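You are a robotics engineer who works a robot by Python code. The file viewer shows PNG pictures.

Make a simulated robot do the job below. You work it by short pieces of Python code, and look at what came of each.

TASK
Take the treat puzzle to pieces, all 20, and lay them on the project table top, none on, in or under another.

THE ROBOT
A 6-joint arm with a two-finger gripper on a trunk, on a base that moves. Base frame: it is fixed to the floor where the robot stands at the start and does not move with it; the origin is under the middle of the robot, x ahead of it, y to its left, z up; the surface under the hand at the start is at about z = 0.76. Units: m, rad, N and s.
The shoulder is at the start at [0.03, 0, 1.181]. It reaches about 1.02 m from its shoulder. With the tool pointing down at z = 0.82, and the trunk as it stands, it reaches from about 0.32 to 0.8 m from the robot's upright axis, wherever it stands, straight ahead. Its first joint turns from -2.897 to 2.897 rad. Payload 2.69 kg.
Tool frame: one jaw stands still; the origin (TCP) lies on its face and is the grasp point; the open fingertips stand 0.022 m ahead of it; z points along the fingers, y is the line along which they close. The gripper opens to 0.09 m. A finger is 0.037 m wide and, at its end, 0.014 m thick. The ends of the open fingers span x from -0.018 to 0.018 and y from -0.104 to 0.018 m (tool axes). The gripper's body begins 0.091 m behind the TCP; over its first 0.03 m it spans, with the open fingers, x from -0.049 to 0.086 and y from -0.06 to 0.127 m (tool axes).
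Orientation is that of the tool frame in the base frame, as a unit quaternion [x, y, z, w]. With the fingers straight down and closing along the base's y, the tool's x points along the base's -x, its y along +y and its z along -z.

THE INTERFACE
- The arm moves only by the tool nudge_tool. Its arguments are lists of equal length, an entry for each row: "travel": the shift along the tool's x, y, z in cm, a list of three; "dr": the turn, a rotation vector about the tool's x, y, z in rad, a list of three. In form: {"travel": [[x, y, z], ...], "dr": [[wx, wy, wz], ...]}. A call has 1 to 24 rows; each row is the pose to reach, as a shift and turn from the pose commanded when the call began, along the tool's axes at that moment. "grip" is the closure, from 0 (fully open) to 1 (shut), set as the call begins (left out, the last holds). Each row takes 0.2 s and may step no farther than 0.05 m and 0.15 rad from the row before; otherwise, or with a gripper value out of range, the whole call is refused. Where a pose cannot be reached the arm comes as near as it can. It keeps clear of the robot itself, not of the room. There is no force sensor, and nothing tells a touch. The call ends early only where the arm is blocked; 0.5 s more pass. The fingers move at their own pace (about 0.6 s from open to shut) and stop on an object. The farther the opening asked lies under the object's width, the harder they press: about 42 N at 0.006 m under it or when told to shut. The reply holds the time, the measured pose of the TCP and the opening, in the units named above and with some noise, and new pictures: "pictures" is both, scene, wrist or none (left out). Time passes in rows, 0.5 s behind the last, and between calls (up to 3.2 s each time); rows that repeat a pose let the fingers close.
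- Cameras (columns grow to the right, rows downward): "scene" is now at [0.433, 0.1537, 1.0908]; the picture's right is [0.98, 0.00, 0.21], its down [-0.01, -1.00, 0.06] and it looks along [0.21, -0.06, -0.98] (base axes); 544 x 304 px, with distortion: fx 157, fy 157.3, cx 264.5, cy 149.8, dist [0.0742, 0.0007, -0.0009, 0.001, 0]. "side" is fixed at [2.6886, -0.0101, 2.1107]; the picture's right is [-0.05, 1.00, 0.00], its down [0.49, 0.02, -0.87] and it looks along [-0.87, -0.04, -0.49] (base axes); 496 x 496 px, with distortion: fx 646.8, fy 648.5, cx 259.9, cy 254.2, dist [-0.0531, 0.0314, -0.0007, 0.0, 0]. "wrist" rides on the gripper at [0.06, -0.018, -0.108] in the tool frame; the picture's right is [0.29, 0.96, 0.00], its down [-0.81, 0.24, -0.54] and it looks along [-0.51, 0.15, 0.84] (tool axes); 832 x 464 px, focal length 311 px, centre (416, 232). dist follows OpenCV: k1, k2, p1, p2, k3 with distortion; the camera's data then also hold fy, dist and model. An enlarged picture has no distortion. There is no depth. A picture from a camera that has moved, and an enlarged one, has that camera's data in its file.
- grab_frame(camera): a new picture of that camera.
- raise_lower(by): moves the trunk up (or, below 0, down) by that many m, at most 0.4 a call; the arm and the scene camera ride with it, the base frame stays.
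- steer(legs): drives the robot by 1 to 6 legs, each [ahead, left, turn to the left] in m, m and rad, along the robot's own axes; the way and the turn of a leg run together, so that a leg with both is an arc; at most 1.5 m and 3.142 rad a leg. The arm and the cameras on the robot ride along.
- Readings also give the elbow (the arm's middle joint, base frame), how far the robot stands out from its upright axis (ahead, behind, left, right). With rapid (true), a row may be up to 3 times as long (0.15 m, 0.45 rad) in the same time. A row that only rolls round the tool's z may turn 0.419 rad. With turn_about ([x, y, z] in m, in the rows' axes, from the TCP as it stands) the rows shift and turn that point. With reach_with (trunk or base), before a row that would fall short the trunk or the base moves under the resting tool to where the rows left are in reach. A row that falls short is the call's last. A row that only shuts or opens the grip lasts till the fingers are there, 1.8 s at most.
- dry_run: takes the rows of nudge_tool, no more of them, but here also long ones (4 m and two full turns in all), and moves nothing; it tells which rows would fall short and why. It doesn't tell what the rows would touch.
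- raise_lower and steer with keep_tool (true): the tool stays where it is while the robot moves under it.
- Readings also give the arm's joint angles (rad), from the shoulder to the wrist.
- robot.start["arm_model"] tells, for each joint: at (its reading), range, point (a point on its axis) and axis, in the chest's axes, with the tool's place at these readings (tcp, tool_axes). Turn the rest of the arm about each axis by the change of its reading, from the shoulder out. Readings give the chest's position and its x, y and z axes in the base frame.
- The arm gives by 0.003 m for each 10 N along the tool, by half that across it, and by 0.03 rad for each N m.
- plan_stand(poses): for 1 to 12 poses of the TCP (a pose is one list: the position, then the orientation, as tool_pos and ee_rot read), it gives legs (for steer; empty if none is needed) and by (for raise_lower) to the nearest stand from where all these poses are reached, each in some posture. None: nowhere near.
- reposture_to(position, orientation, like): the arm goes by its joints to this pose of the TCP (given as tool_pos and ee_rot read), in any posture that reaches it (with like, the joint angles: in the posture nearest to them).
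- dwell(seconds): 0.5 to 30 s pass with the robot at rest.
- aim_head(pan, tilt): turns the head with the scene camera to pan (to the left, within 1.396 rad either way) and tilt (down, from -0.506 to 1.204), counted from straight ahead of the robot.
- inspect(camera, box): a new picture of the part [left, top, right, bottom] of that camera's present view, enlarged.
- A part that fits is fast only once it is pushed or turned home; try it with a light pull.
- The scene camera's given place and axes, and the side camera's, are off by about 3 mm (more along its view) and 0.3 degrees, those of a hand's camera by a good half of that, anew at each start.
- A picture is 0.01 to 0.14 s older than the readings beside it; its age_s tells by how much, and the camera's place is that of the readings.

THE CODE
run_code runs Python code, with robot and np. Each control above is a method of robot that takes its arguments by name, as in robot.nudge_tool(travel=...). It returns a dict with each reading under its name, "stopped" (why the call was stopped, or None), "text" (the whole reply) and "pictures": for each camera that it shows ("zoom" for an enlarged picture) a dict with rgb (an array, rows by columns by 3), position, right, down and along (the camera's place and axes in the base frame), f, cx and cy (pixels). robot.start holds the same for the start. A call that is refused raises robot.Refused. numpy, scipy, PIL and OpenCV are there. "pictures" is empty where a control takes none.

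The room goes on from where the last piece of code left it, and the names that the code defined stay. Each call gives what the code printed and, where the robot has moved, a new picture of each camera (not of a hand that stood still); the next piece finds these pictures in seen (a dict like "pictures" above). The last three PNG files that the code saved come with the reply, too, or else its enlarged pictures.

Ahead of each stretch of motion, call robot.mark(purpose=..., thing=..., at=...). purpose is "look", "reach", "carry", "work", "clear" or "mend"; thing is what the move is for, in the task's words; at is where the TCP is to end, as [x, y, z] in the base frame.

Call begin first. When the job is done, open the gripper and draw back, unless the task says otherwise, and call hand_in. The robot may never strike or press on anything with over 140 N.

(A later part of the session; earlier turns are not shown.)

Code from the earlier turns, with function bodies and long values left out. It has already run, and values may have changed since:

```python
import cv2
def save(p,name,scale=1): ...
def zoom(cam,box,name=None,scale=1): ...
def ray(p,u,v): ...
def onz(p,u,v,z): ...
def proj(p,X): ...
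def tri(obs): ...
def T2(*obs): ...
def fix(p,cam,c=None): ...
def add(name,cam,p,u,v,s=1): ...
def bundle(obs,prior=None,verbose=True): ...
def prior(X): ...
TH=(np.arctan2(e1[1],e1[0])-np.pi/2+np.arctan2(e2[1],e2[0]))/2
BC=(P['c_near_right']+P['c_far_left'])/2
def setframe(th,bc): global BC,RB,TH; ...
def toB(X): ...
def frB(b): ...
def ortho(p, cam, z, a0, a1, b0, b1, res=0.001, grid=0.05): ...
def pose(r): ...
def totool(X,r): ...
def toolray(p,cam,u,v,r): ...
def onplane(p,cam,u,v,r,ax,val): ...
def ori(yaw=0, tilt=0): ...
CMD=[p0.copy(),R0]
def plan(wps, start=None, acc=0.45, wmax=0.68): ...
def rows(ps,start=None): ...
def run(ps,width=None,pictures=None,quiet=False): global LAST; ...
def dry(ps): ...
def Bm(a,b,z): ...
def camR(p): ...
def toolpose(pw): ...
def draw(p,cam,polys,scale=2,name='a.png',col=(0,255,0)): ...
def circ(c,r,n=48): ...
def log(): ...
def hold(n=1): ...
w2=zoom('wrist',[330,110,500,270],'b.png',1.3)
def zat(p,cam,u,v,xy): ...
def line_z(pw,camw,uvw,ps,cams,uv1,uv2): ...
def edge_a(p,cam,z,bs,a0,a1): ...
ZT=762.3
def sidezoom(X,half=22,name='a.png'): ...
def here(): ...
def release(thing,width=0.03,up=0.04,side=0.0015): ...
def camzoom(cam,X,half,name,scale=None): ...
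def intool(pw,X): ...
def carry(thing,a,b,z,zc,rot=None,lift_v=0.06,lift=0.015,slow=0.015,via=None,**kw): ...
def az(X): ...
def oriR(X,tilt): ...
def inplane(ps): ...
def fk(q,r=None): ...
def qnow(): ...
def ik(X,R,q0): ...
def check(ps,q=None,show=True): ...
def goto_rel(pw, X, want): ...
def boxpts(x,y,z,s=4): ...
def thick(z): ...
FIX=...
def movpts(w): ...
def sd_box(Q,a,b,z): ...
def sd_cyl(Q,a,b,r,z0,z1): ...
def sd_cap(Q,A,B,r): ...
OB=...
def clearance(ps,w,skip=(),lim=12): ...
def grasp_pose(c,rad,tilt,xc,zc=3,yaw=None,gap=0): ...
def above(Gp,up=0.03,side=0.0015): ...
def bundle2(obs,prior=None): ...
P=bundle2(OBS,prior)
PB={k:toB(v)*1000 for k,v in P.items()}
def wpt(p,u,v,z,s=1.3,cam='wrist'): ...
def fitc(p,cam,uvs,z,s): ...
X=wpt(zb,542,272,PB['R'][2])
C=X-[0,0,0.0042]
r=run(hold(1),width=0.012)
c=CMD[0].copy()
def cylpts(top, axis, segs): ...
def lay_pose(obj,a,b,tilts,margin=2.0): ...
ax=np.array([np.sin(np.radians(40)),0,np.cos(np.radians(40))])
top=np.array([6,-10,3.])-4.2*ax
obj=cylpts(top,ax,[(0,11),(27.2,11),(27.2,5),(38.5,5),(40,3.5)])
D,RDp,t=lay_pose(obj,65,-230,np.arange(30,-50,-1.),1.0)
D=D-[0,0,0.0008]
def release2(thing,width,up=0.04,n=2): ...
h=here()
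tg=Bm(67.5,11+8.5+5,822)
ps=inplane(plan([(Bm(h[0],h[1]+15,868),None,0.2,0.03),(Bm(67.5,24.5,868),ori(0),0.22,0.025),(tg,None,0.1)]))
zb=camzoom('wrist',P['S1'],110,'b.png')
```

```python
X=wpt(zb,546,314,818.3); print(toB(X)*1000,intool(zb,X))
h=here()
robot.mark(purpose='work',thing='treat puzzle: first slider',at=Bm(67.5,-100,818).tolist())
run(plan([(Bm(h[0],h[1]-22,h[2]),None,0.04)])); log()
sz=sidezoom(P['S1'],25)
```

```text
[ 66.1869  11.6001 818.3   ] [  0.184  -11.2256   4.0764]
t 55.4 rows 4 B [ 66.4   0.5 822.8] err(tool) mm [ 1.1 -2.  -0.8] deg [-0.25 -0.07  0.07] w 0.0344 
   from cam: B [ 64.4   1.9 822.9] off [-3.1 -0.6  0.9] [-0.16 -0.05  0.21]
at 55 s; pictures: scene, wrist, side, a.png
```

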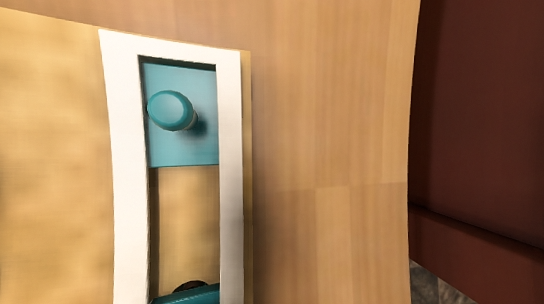

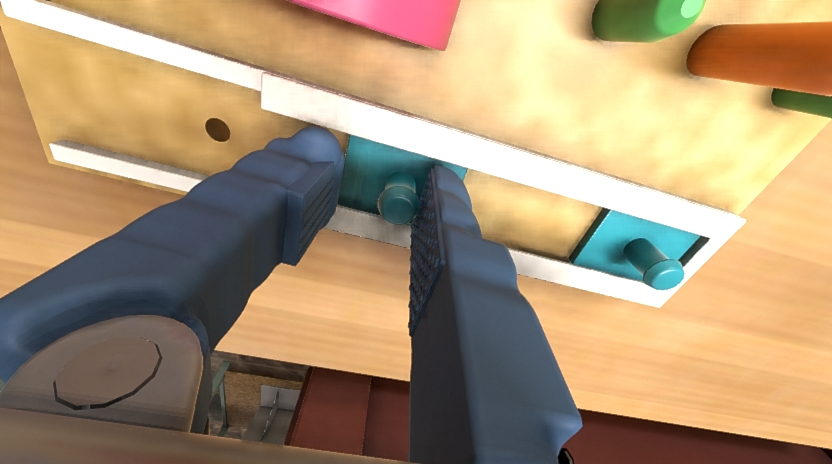

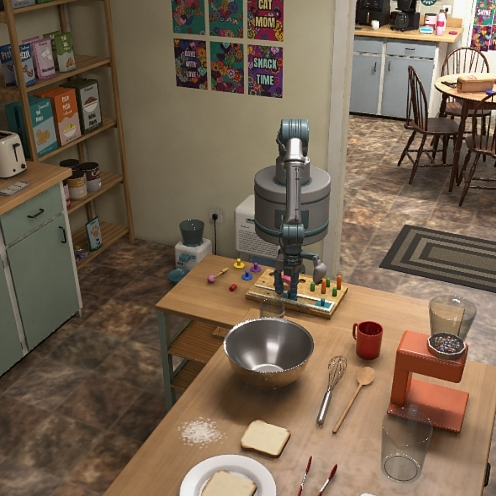

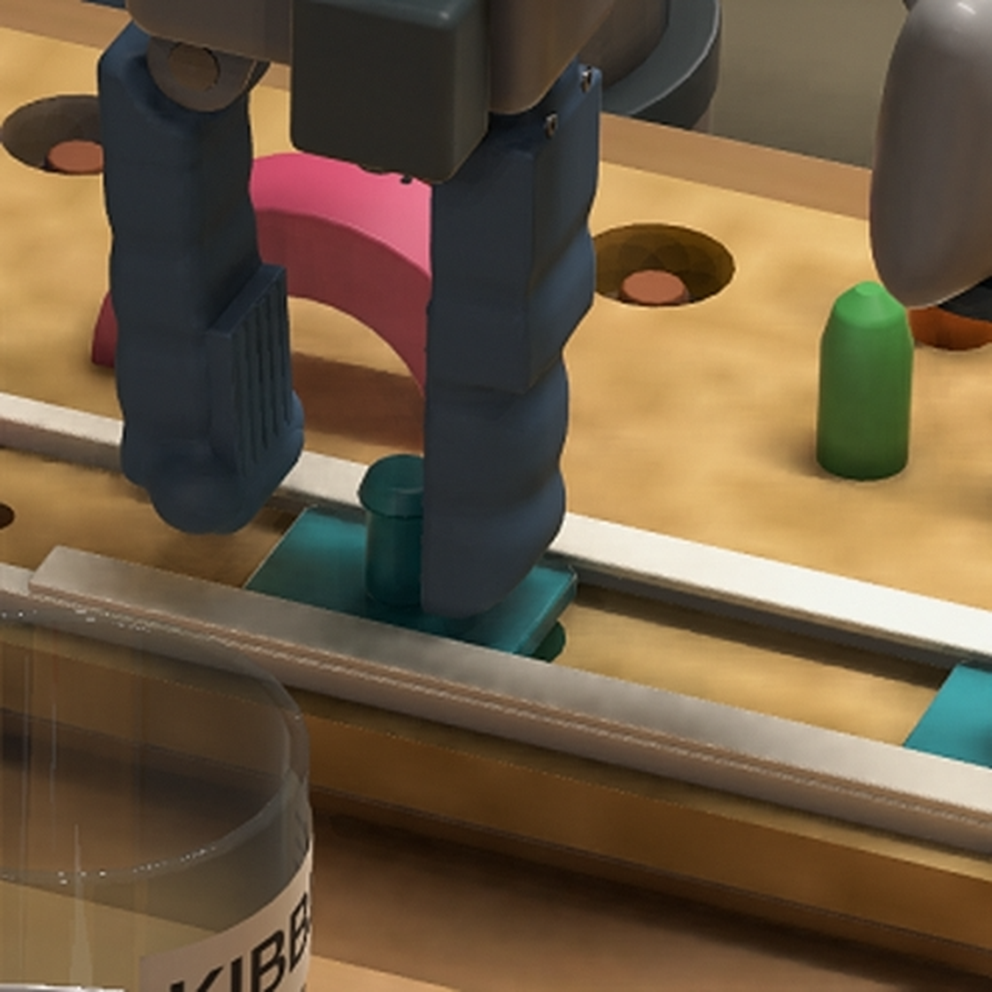

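```python
run(plan([(Bm(67.8,-88,822),None,0.1,0.006),(Bm(67.8,-106,816),None,0.06)])); pt,Rt=log()
r=run(hold(1),width=0.008); pt,Rt=log()
assert 0.012<r['grip_width']<0.018
zg=toB(pt)[2]*1000
sz=sidezoom(pt,25,'b.png')
carry('treat puzzle: first slider',145,-228,zg-25.7-1.5,842,slow=0.012)
sz=sidezoom(CMD[0],25)
```

```text
t 57.4 rows 7 B [  63.6 -107.6  815.8] err(tool) mm [ 4.2 -1.6  0.2] deg [-0.25 -0.07  0.07] w 0.0344 
   from cam: B [  66.4 -107.8  816.3] off [-1.4 -1.8  0.3] [-0.2  -0.1   0.19]
t 58.7 rows 1 B [  63.6 -107.8  816. ] err(tool) mm [ 4.2 -1.8  0. ] deg [-0.23  0.04  0.18] w 0.014 
   from cam: B [  65.3 -107.6  817.7] off [-2.5 -1.6  1.7] [-0.22  0.1   0.11]
t 61.0 rows 9 B [ 145.1 -228.2  793. ] err(tool) mm [-0.1 -0.2 -2.5] deg [-0.25 -0.07  0.18] w 0.0138 
   from cam: B [ 143.5 -228.8  792.2] off [-1.5 -0.8  1.8] [-0.17  0.02  0.18]
at 61 s; pictures: scene, wrist, side, b.png, a.png
```

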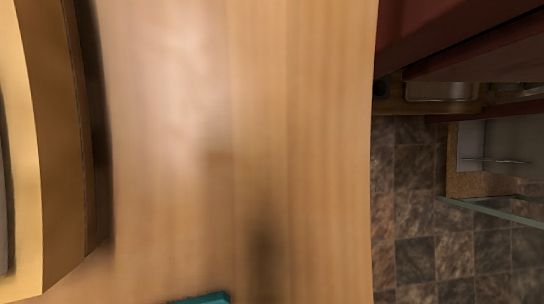

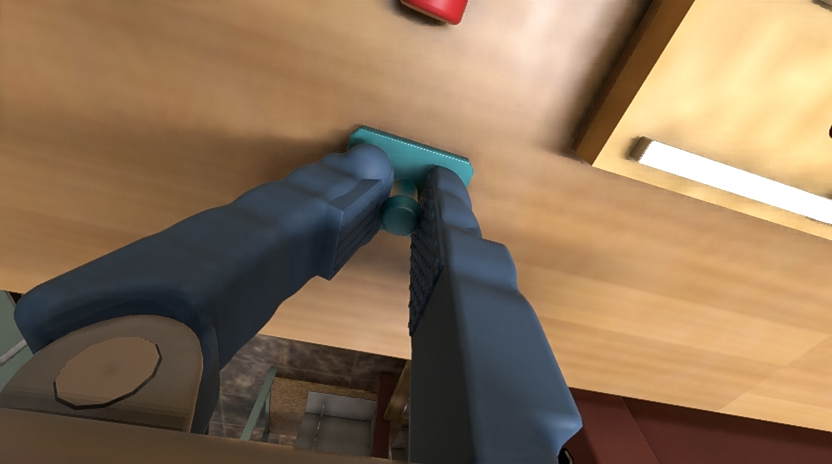

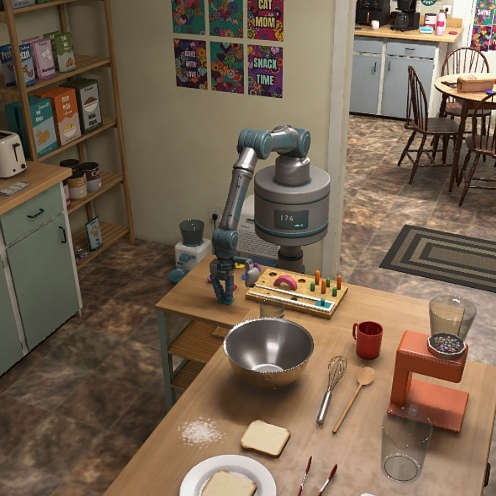

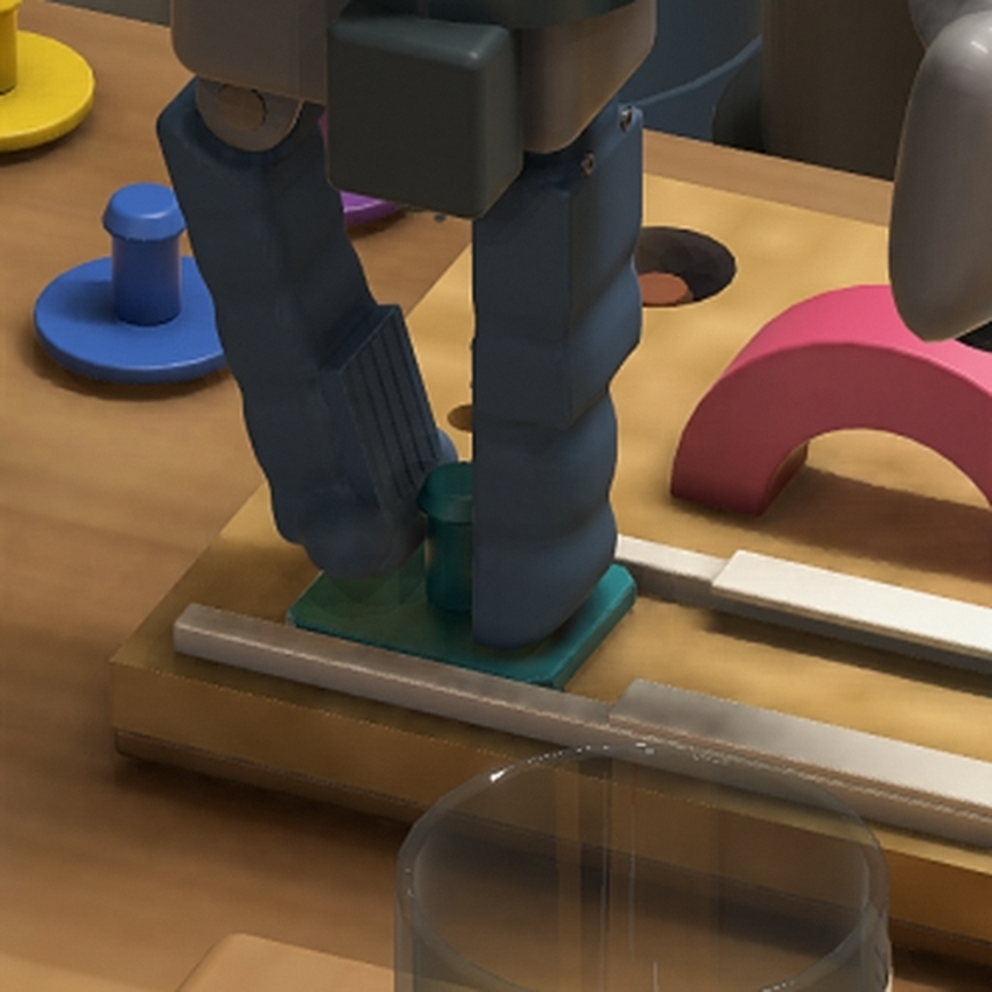

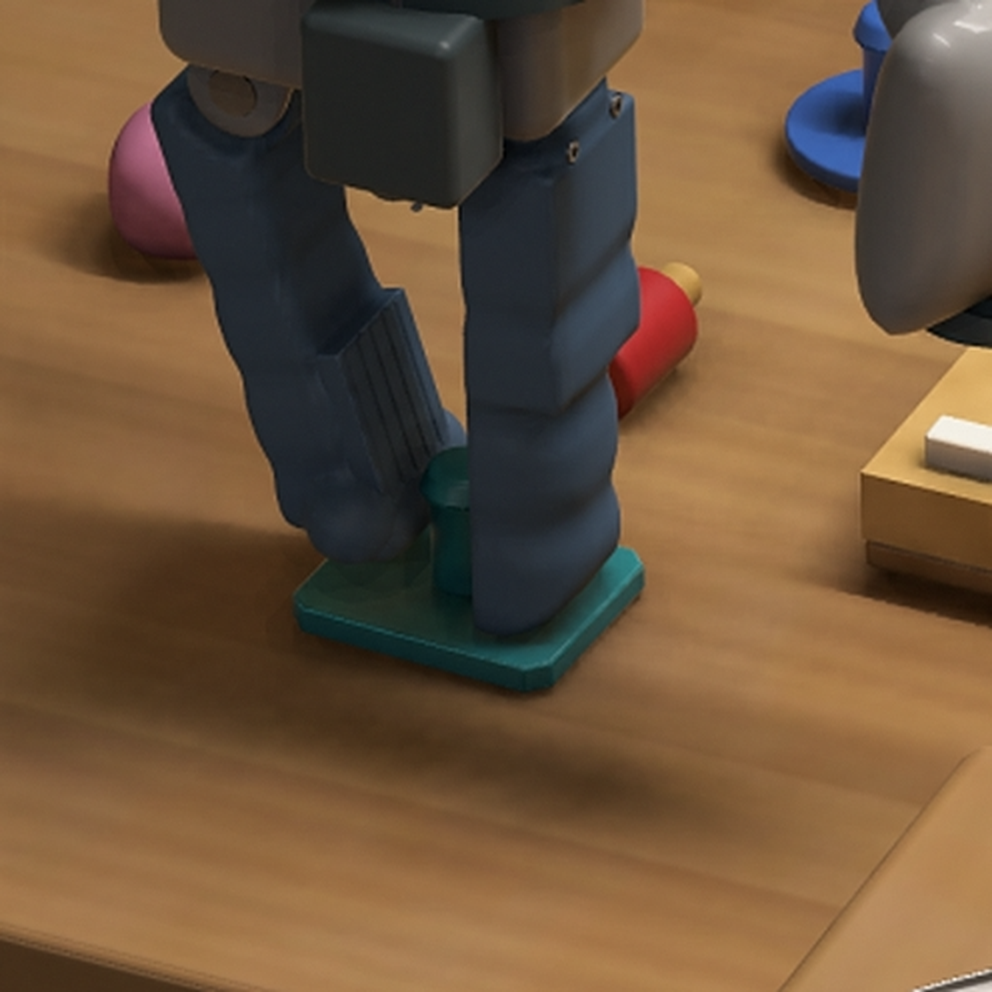

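```python
release('treat puzzle: first slider',width=0.032)
del OB['S1']; OB['S1l']=lambda Q:np.minimum(sd_cyl(Q,143,-236,8.5,762,793),sd_box(Q,(119,167),(-264,-208),(762,768)))
h=here(); tg=Bm(68,124.5+8.5+5.5,822)
ps=inplane(plan([(Bm(h[0]-10,h[1]+20,870),None,0.2,0.03),(Bm(68,138.5,872),ori(0),0.23,0.03),(tg,None,0.1)]))
print(clearance(ps,32))
robot.mark(purpose='reach',thing='treat puzzle: second slider',at=tg.tolist())
run(ps); log()
zb=camzoom('wrist',P['S2'],110,'b.png')
zc=camzoom('wrist',Bm(66,11,780),100,'a.png')
```

```text
t 63.3 rows 4 B [ 144.6 -226.7  831.8] err(tool) mm [ 0.4 -0.2 -1.3] deg [-0.23  0.04  0.07] w 0.0317 
{'fix-S2': 5.3, 'mov-S2': 9.8, 'fix-rail': 6.4, 'fix-lip': 2.3, 'mov-lip': 10.7}
t 67.1 rows 13 B [ 67.1 136.6 823.5] err(tool) mm [ 0.9 -1.9 -1.5] deg [ 0.    0.   -0.07] w 0.0317 
   from cam: B [ 66.9 136.5 825.1] off [-1.1 -2.   3.1] [ 0.06 -0.05  0.14]
at 67 s; pictures: scene, wrist, side, b.png, a.png
```

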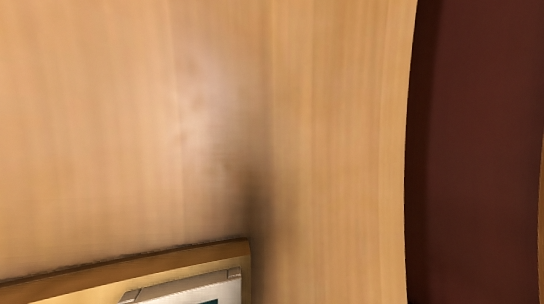

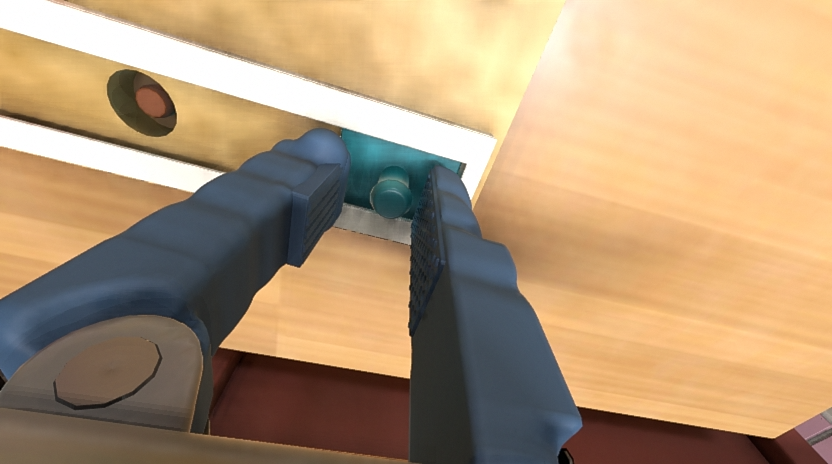

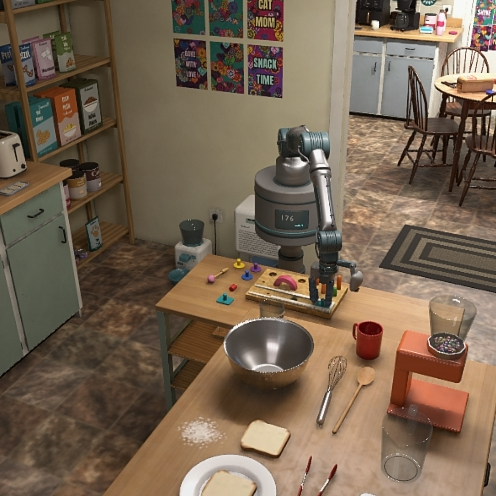

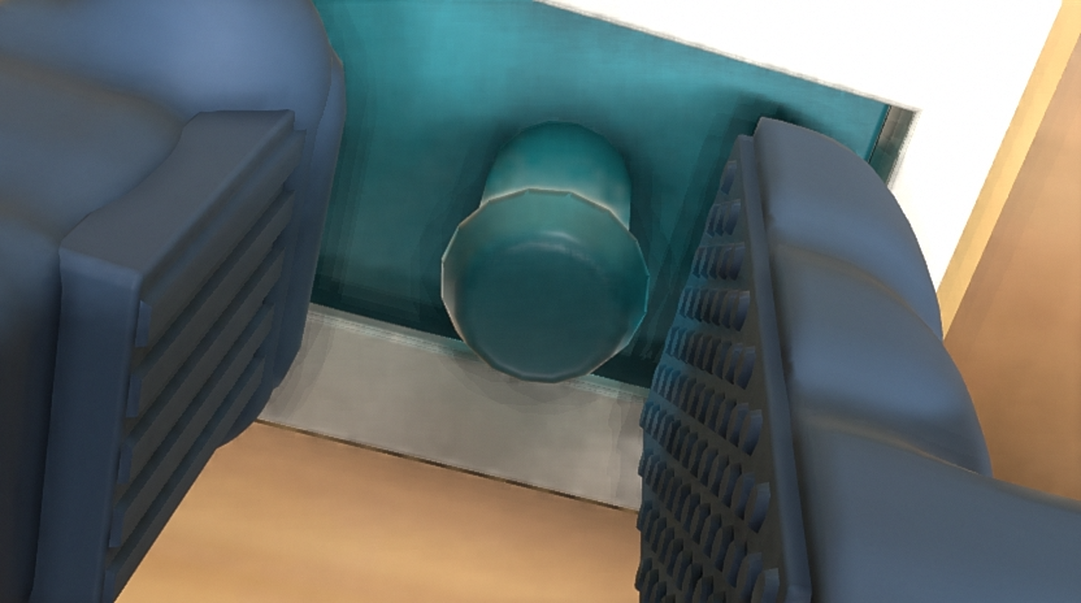

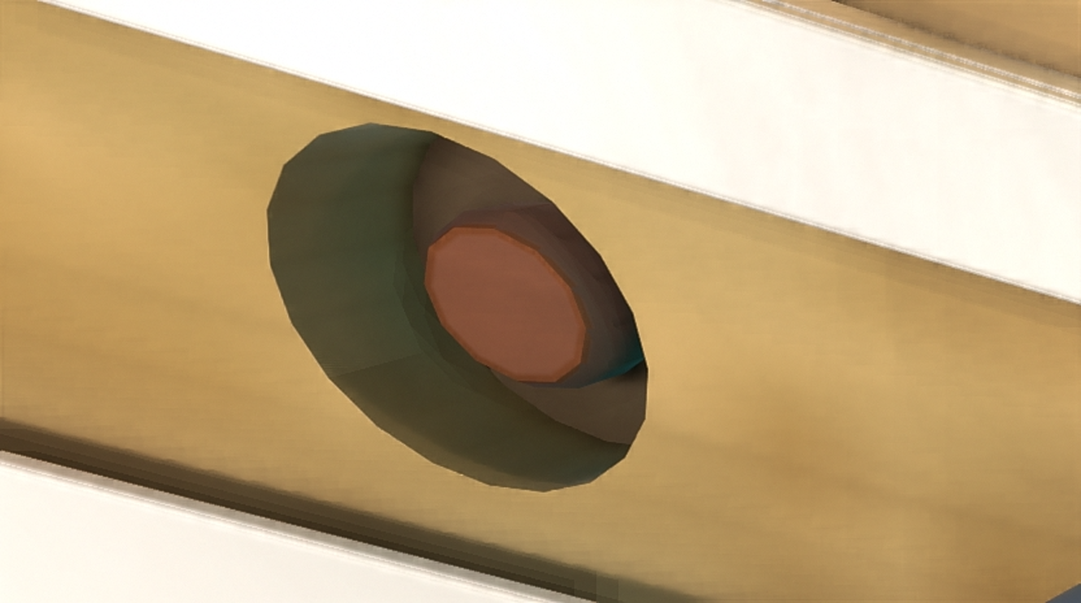

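```python
print('rim',fitc(zc,'wrist',[(267,209),(283,163),(320,134),(372,123),(434,134),(497,164),(552,204),(600,257),(634,316),(648,369),(645,420),(626,458),(590,482),(544,492),(491,484),(433,462),(377,424),(327,374),(289,317),(269,261)],788,1.3))
print('treat',fitc(zc,'wrist',[(425,284),(429,246),(457,226),(499,228),(541,249),(574,288),(586,332),(582,364),(556,382),(518,378),(479,355),(444,322)],781.3,1.3))
robot.mark(purpose='work',thing='treat puzzle: second slider',at=Bm(67.8,-106,816).tolist())
run(plan([(Bm(68,120,822),None,0.04,0),(Bm(67.8,-88,822),None,0.13,0.006),(Bm(67.8,-106,816),None,0.06)])); pt,Rt=log()
sz=sidezoom(pt,25,'b.png')
r=run(hold(1),width=0.008); pt,Rt=log()
assert 0.012<r['grip_width']<0.018
zg=toB(pt)[2]*1000
sz=sidezoom(pt,25,'a.png')
```

```text
rim (array([66.0398, 10.287 ]), np.float64(14.000921033904547))
treat (array([66.4865,  9.2147]), np.float64(6.279844600013041))
t 71.0 rows 13 B [  66.8 -105.7  816.3] err(tool) mm [ 1.   0.3 -0.3] deg [-0.11  0.02 -0.07] w 0.0317 
   from cam: B [  66.9 -105.7  817.3] off [-0.9  0.3  1.3] [-0.01  0.01  0.13]
t 71.8 rows 1 B [  66.5 -105.9  815.6] err(tool) mm [1.3 0.1 0.4] deg [-0.09  0.13 -0.07] w 0.0139 
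   from cam: B [  67.4 -106.1  817.4] off [-0.4 -0.1  1.4] [-0.03 -0.05  0.05]
at 72 s; pictures: scene, wrist, side, b.png, a.png
```

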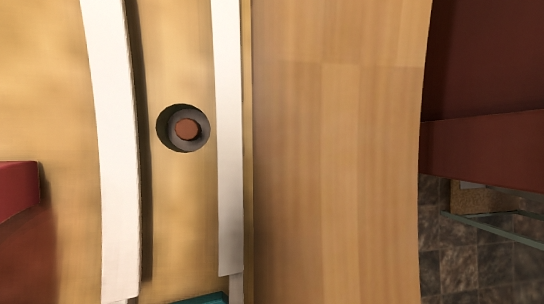

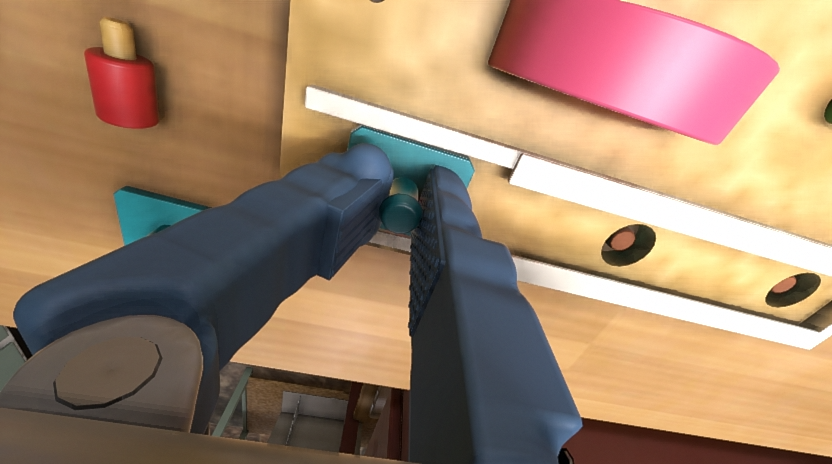

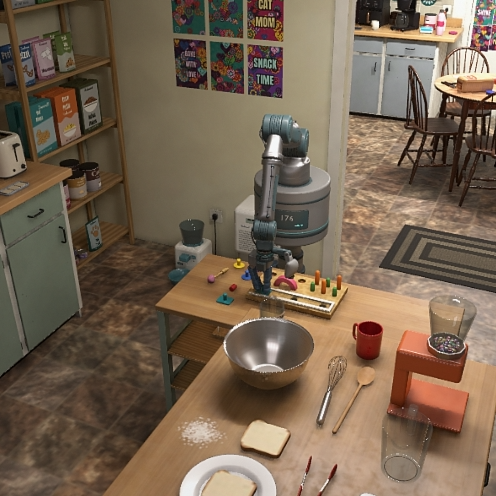

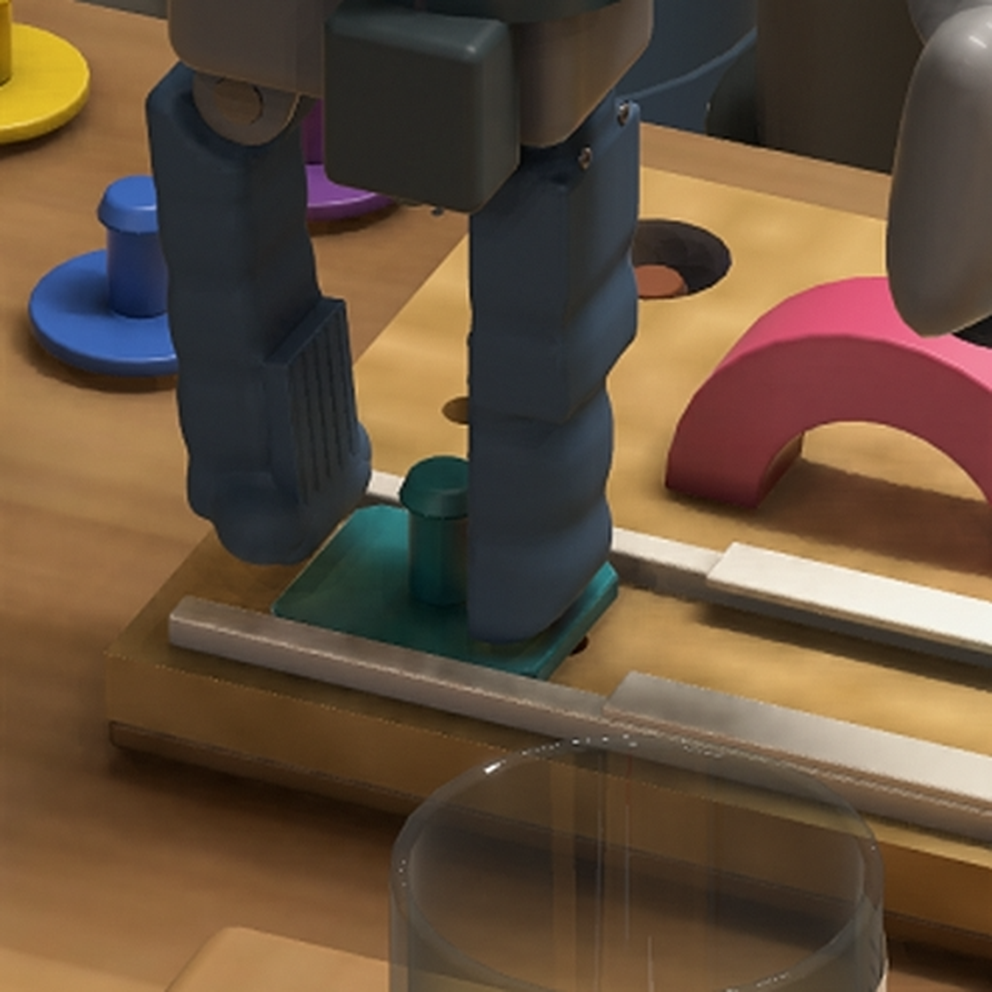

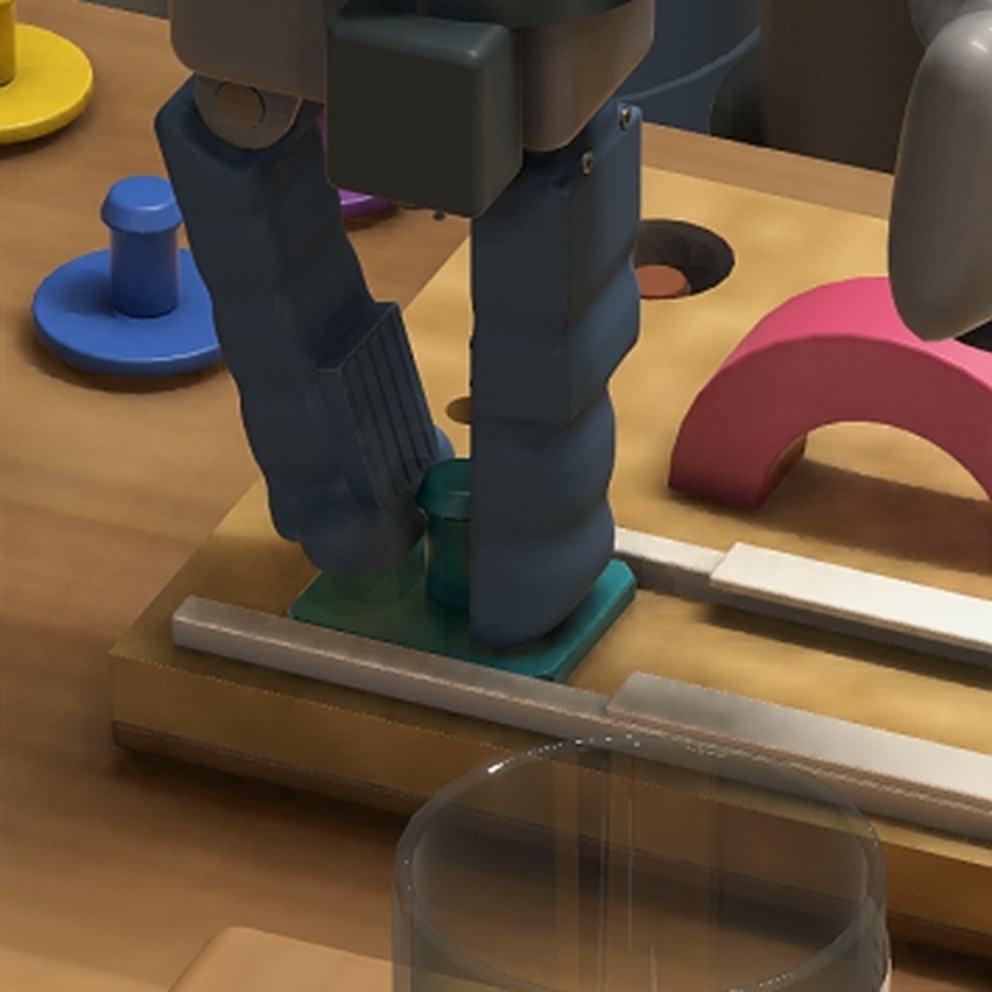

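```python
carry('treat puzzle: second slider',208,-228,zg-25.7-1.5,846,slow=0.012)
sz=sidezoom(CMD[0],25)
del OB['S2']; OB['S2l']=lambda Q:np.minimum(sd_cyl(Q,206,-236,8.5,762,793),sd_box(Q,(182,230),(-264,-208),(762,768)))
# search the best grips on the pegs
def pegsd(c):
    def f(Q):
        r=np.hypot(Q[:,0]-c[0],Q[:,1]-c[1]); z=Q[:,2]
        return np.maximum(np.maximum(r-9.1,z-c[2]),((r-3.3)*10+(z-c[2])*5.8)/11.56)
    return f
for k in ['O1','O2','O3','G1','G2','G3']: OB[k]=pegsd(PB[k]+[0.8,0,0])
def peg_grasp(k,yaw,tilt,gap=0.5):
    c=PB[k]+[0.8,0,0]; o=k[0]=='O'
    t=np.radians(abs(tilt)); zc=829 if o else 813.5
    xc=min(7,((zc-790.5)-19*np.cos(t))/max(np.sin(t),1e-3)-18)
    return grasp_pose((c[0],c[1],zc),9.1,tilt,xc,yaw=yaw,gap=gap),xc,zc
import itertools
def pegclear(k,gone,yaw,tilt,w=26):
    Gp,xc,zc=peg_grasp(k,yaw,tilt,gap=1.5)
    cl=clearance([Gp],w,skip=list(gone)+[k,'board','table','Y','P','B','wand','Rl','S1l','S2l'],lim=20)
    return min(cl.values()) if cl else 20,cl
for k in ['O1','O2','O3','G1','G2','G3']:
    print(k,[(y,pegclear(k,[],y,-22)[0]) for y in (0,15,30,45,60,75,90)])
```

```text
t 74.3 rows 10 B [ 206.9 -229.4  791.9] err(tool) mm [ 1.1 -1.4 -1.7] deg [ 0.    0.   -0.07] w 0.0139 
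   from cam: B [ 206.8 -230.1  792.1] off [-1.2 -2.1  1.9] [-0.01  0.04  0.13]
O1 [(0, 3.7), (15, 5.2), (30, 8.7), (45, 5.8), (60, -1.1), (75, 5.0), (90, 9.1)]
O2 [(0, 3.4), (15, 4.9), (30, 1.2), (45, 0.8), (60, 6.7), (75, 10.5), (90, 14.1)]
O3 [(0, 8.7), (15, 5.8), (30, 0.9), (45, 0.7), (60, -0.9), (75, 5.1), (90, 6.6)]
G1 [(0, -7.3), (15, -8.7), (30, -6.3), (45, 0.4), (60, 6.9), (75, 11.9), (90, 10.6)]
G2 [(0, -7.5), (15, -8.8), (30, -6.3), (45, -2.6), (60, -6.7), (75, -1.7), (90, 0.3)]
G3 [(0, 5.5), (15, 3.8), (30, -1.7), (45, -2.9), (60, 3.3), (75, 7.3), (90, 11.4)]
at 74 s; pictures: scene, wrist, side, a.png
```

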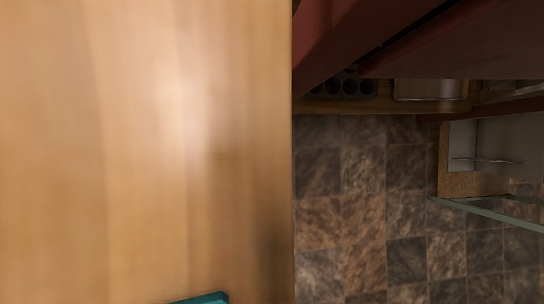

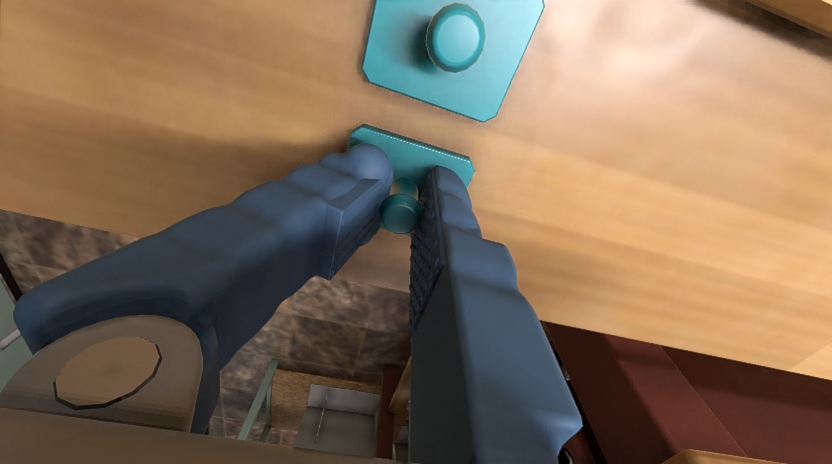

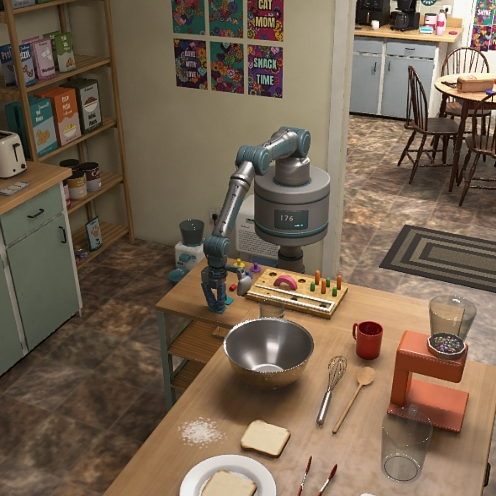

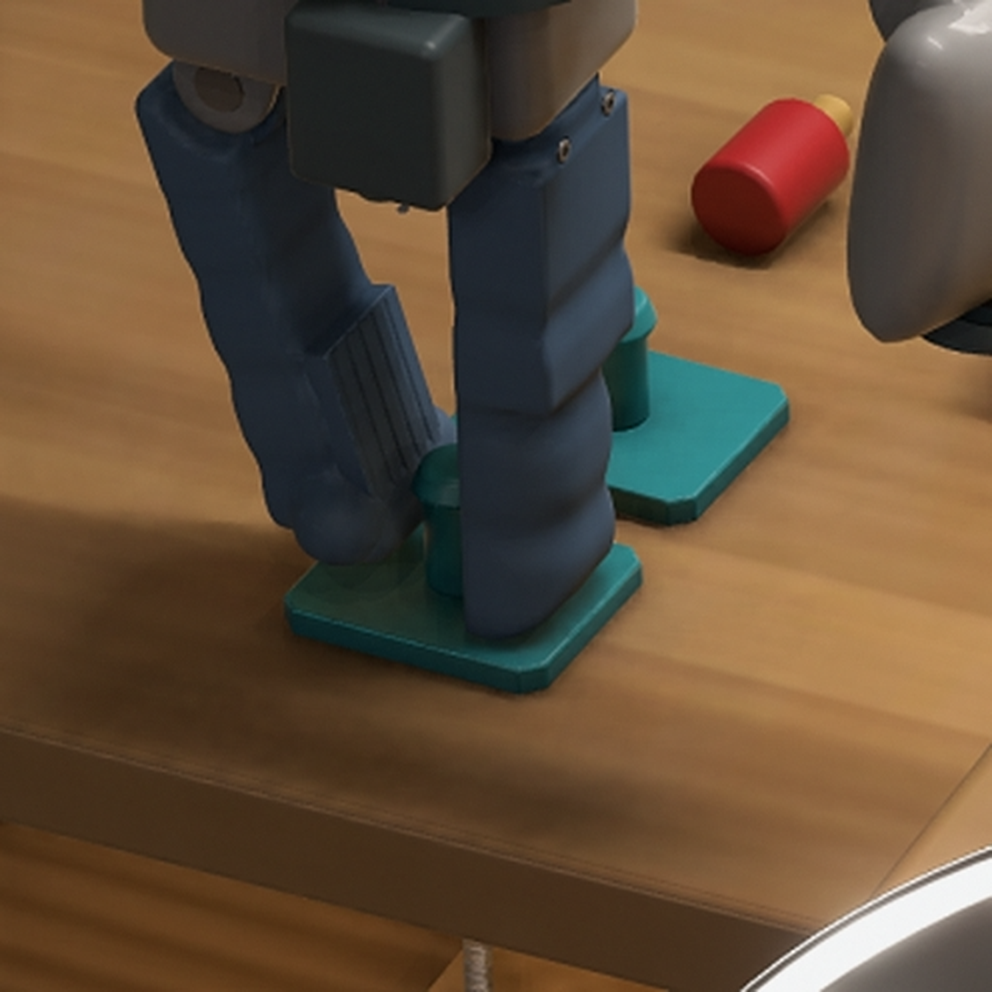

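```python
PG=['O1','O2','O3','G1','G2','G3']; YW=(0,10,20,30,40)
tab={}
for k in PG:
    for y in YW:
        cl=pegclear(k,[],y,-22)[1]; d={}
        for n,v in cl.items(): o=n.split('-')[1]; d[o]=min(v,d.get(o,20))
        tab[k,y]=d
best=[]
for perm in itertools.permutations(PG):
    res=[]
    for i,k in enumerate(perm):
        res.append(max((min([v for o,v in tab[k,y].items() if o not in perm[:i]]+[20]),-y) for y in YW))
    best.append((sorted(r[0] for r in res),perm,res))
best.sort(reverse=True)
for b in best[:6]: print(b[1],b[2])
print(tab['O3',0],tab['O1',30])
```

```text
('O3', 'G3', 'O2', 'G1', 'O1', 'G2') [(8.7, 0), (5.5, 0), (8.9, 0), (17.7, 0), (12.0, -40), (20, 0)]
('G3', 'O3', 'O2', 'G1', 'O1', 'G2') [(5.5, 0), (8.7, 0), (8.9, 0), (17.7, 0), (12.0, -40), (20, 0)]
('G3', 'O2', 'O3', 'G1', 'O1', 'G2') [(5.5, 0), (8.9, 0), (8.7, 0), (17.7, 0), (12.0, -40), (20, 0)]
('G3', 'O2', 'G1', 'O3', 'O1', 'G2') [(5.5, 0), (8.9, 0), (17.7, 0), (8.7, 0), (12.0, -40), (20, 0)]
('G3', 'O2', 'G1', 'O1', 'O3', 'G2') [(5.5, 0), (8.9, 0), (17.7, 0), (12.0, -40), (8.7, 0), (20, 0)]
('O3', 'O1', 'G3', 'O2', 'G2', 'G1') [(8.7, 0), (8.7, -30), (5.5, 0), (8.9, 0), (20, 0), (20, 0)]
{'O2': 15.6, 'G2': 8.7} {'O2': 12.7, 'G1': 12.1, 'G2': 8.7}
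at 74 s; pictures: none, as the robot has not moved
```

```python
def pegmodel(c):
    t=np.linspace(0,2*np.pi,32,endpoint=False)
    return np.concatenate([np.array([Bm(c[0]+r*np.cos(u),c[1]+r*np.sin(u),z) for u in t]) for r,z in [(9.1,788),(9.1,c[2]-10),(7,c[2]-3.5),(3.3,c[2])]])
def find_peg(k,name='b.png'):
    c=PB[k].copy(); p=camzoom('wrist',Bm(c[0],c[1],c[2]-15),90,None); q=fix(p,'wrist')
    hsv=cv2.cvtColor(cv2.GaussianBlur(p['rgb'],(3,3),0),cv2.COLOR_RGB2HSV).astype(int)
    m=((hsv[...,0]<15)&(hsv[...,1]>165)&(hsv[...,2]>35)) if k[0]=='O' else ((hsv[...,0]>38)&(hsv[...,0]<80)&(hsv[...,1]>60))
    W=np.where(m,1.,-1.); W[(hsv[...,0]>90)&(hsv[...,0]<130)]=0
    M0=pegmodel(c)
    def hull(d): return cv2.convexHull(np.round((proj(q,M0+RB@np.r_[d,0]/1000)-.5)*8).astype(np.int32))
    def score(d):
        im=np.zeros(m.shape,np.uint8); cv2.fillConvexPoly(im,hull(d),1,8,3); return W[im>0].sum()
    d=np.zeros(2)
    for st_ in (1.5,0.5,0.15):
        d=max([d+st_*np.array([i,j]) for i in range(-3,4) for j in range(-3,4)],key=score)
    im=p['rgb'].copy(); cv2.polylines(im,[hull(d)],True,(0,0,255),1,cv2.LINE_AA,3)
    if name: save(im,name)
    print('   peg',k,'moved by',d)
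    return p,c+np.r_[d,0]
TG=-22
def reach_peg(k,label,zc_=885):
    Gp,xc,zc=peg_grasp(k,0,TG); hv=Gp[0]+Gp[1].apply([0,0.0015,0]); hv[2]=Bm(0,0,PB[k][2]+33)[2]; h=here(); hb=toB(hv)*1000
    ps=plan([(Bm(h[0]+0.15*(hb[0]-h[0]),h[1]+0.15*(hb[1]-h[1]),max(zc_,h[2]+5)),None,0.2,0.04),(Bm(hb[0],hb[1],max(zc_,hb[2]+15)),Gp[1],0.23,0.03),(hv,None,0.1)])
    cl=clearance(ps,27,lim=10); qq=check(ps,show=False); print(cl,'max dq',np.round(np.abs(np.diff(qq,axis=0)).max(0),2),np.round(qq[-1],2))
    assert not cl or min(cl.values())>3
    robot.mark(purpose='reach',thing='treat puzzle: '+label,at=Gp[0].tolist())
    run(ps,width=0.027); log()
    return find_peg(k)
release('treat puzzle: second slider',width=0.03)
pw,c=reach_peg('O3','first orange peg',895)
sz=sidezoom(P['O3'],30)
```

```text
t 75.8 rows 4 B [ 206.6 -229.   829.8] err(tool) mm [ 1.4 -2.5  0.4] deg [-0.09  0.13 -0.07] w 0.0301 
{} max dq [0.06 0.07 0.09 0.04 0.02 0.04] [-0.13  0.97  1.55  0.22  0.98  0.35]
t 78.7 rows 12 B [-69.8  66.3 882.3] err(tool) mm [ 4.1  2.3 -0.1] deg [0.19 0.01 0.02] w 0.0272 
   from cam: B [-70.1  65.7 882.6] off [-4.1  1.8  2. ] [ 0.07 -0.01  0.17]
   peg O3 moved by [-0.65 -0.35]
at 79 s; pictures: scene, wrist, side, b.png, a.png
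```

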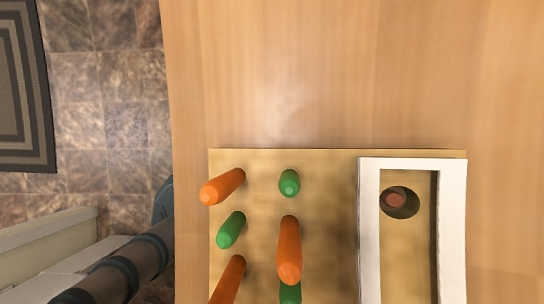

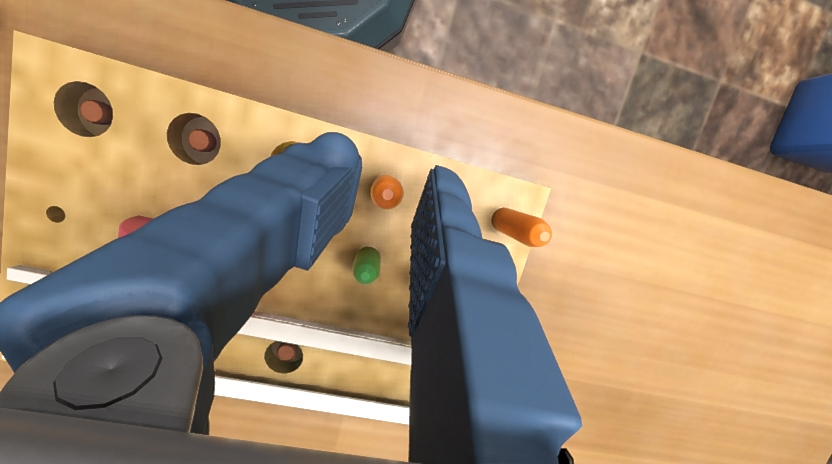

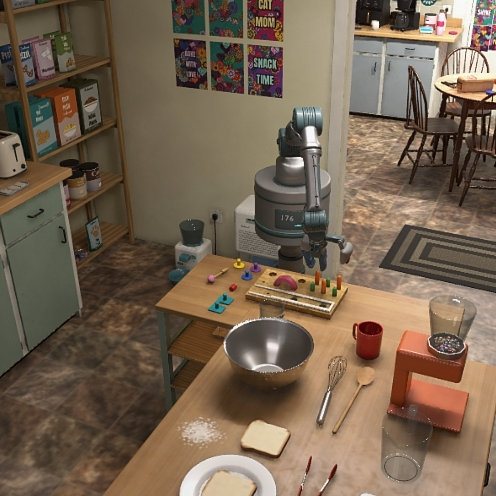

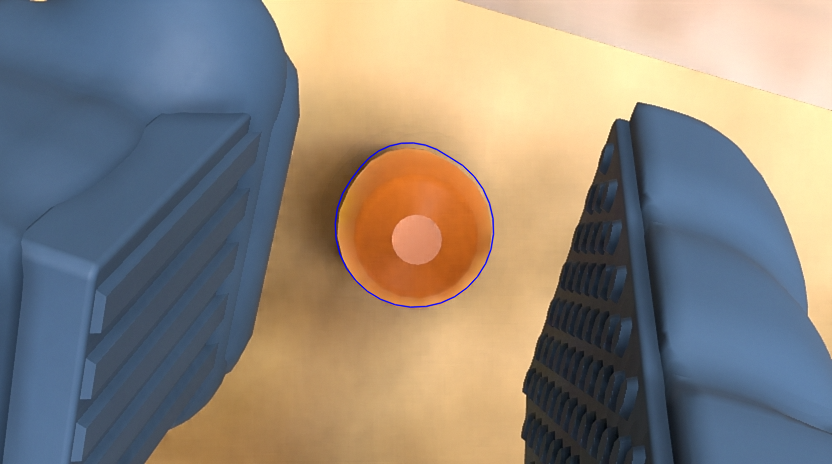

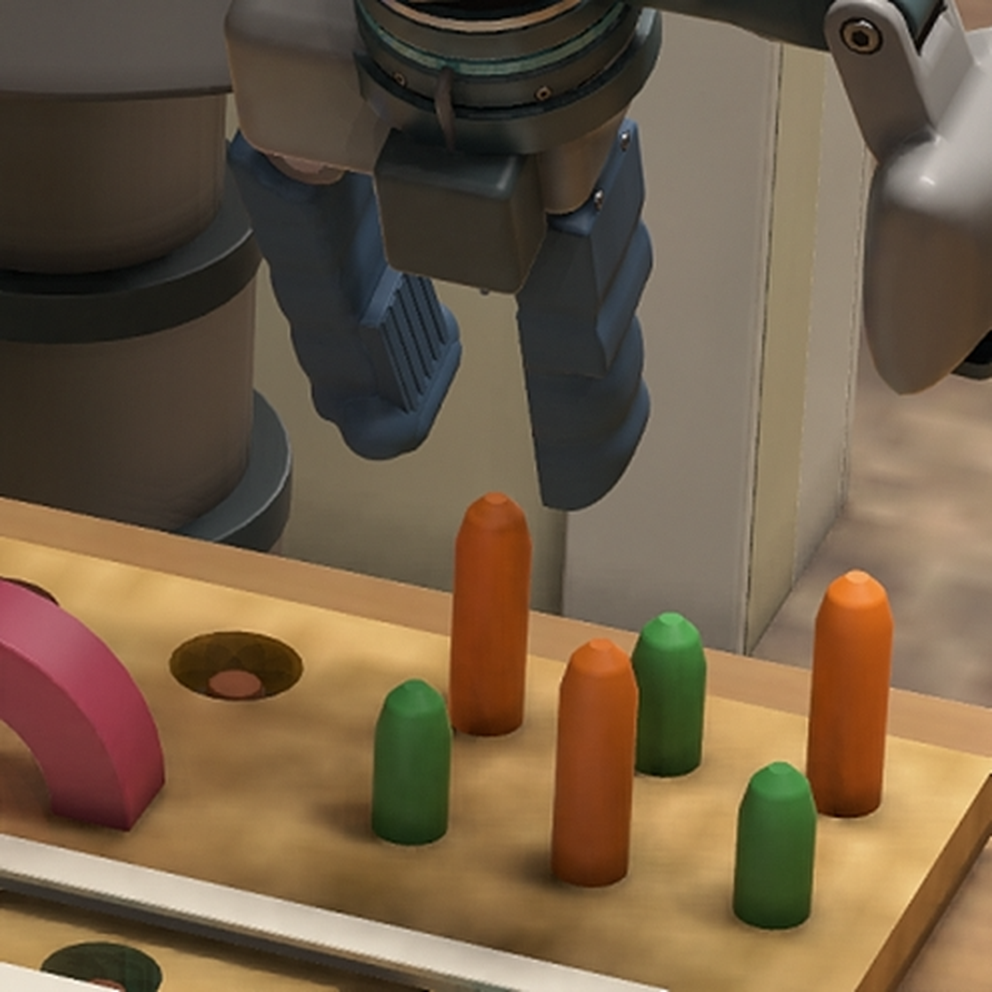

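```python
OFFM=np.array([-1.8,-1.0,1.5])
def cmd_for(pw,Xtrue,k=0.4):
    off=(toB(toolpose(pw)[0])-toB(CMD[0]))*1000
    return Xtrue-RB@(k*off+(1-k)*OFFM)/1000
def take_peg(k,pw,c):
    _,xc,zc=peg_grasp(k,0,TG); R=ori(0,TG)
    Xt=Bm(c[0],c[1],zc)-R.apply(np.array([xc,-8.9,3])/1000)
    tg=cmd_for(pw,Xt)
    run(plan([(tg,R,0.09)])); log()
    r=run(hold(1),width=0.009); pt,Rt=log()
    assert 0.013<r['grip_width']<0.020
    top=Rt.inv().apply(Bm(c[0],c[1],c[2])-pt)*1000; top[1]=-8; ax=Rt.inv().apply([0,0,-1]); ax[1]=0; L=c[2]-788
    return top,ax,cylpts(top,ax,[(0,3.3),(10,9),(L,9),(L,5),(L+11.5,5),(L+13,3.5)]),L
def lay_path(k,held,a_mid,b,zfoot):
    top,ax,obj,L=held
    for t in np.arange(10,70,1.):
        R=ori(0,t); lo=R.apply(obj)[:,2].min(); lf=R.apply(FIX)[:,2].min()
        if lf-lo<2.0: break
        best=(t,lo)
    t,lo=best; R=ori(0,t)
    foot=RB.T@R.apply(top+ax*(L+13))
    D=Bm(a_mid+(L+13)/2-foot[0]-OFFM[0],b+8-OFFM[1],ZT-lo-OFFM[2]+0.3); db=toB(D)*1000; h=here()
    zc_=h[2]+zfoot-775
    ps=plan([(Bm(h[0],h[1],h[2]+16),CMD[1],0.05,0),(Bm(h[0],h[1],zc_+12),None,0.2,0.018),(Bm(db[0]-0.15*(db[0]-h[0]),db[1]-10,max(zc_-15,845)),None,0.22,0.05),(D+[0,0,0.014],R,0.17,0),(D,None,0.035)])
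    OB.pop(k,None)
    cl=clearance(ps,17,lim=10); qq=check(ps,show=False)
    oc={}
    for X,Q in ps[2:]:
        W=obj@(RB.T@Q.as_matrix()).T+toB(X)*1000
        for n,f in OB.items():
            if n!='table': oc[n]=min(oc.get(n,99),round(float(f(W).min()),1))
    print('tilt',t,'rows',len(ps),cl,'peg clear',{n:v for n,v in oc.items() if v<15},'max dq',np.round(np.abs(np.diff(qq,axis=0)).max(0),2),np.round(qq[-1],2))
    return ps,D
held=take_peg('O3',pw,c)
ps,D=lay_path('O3',held,205,240,858)
print(dry(ps))
zb=camzoom('wrist',P['O3'],110,'b.png')
```

```text
t 80.6 rows 4 B [-66.7  60.3 828.7] err(tool) mm [ 2.4 -1.  -0.4] deg [ 0.06 -0.08 -0.01] w 0.0272 
   from cam: B [-67.   60.  829.2] off [-2.3 -1.3  1.7] [ 0.01 -0.08  0.01]
t 81.4 rows 1 B [-66.8  60.4 828.3] err(tool) mm [ 2.2 -0.9 -0. ] deg [-0.06  0.07  0.11] w 0.0166 
   from cam: B [-67.8  60.3 828.8] off [-3.1 -1.   1.3] [-0.06 -0.03  0.08]
tilt 47.0 rows 17 {'fix-table': 0.8} peg clear {} max dq [0.03 0.1  0.12 0.21 0.07 0.19] [-0.36  1.5   0.79 -1.27  0.54  1.77]
every row is in reach
at 81 s; pictures: scene, wrist, side, b.png
```

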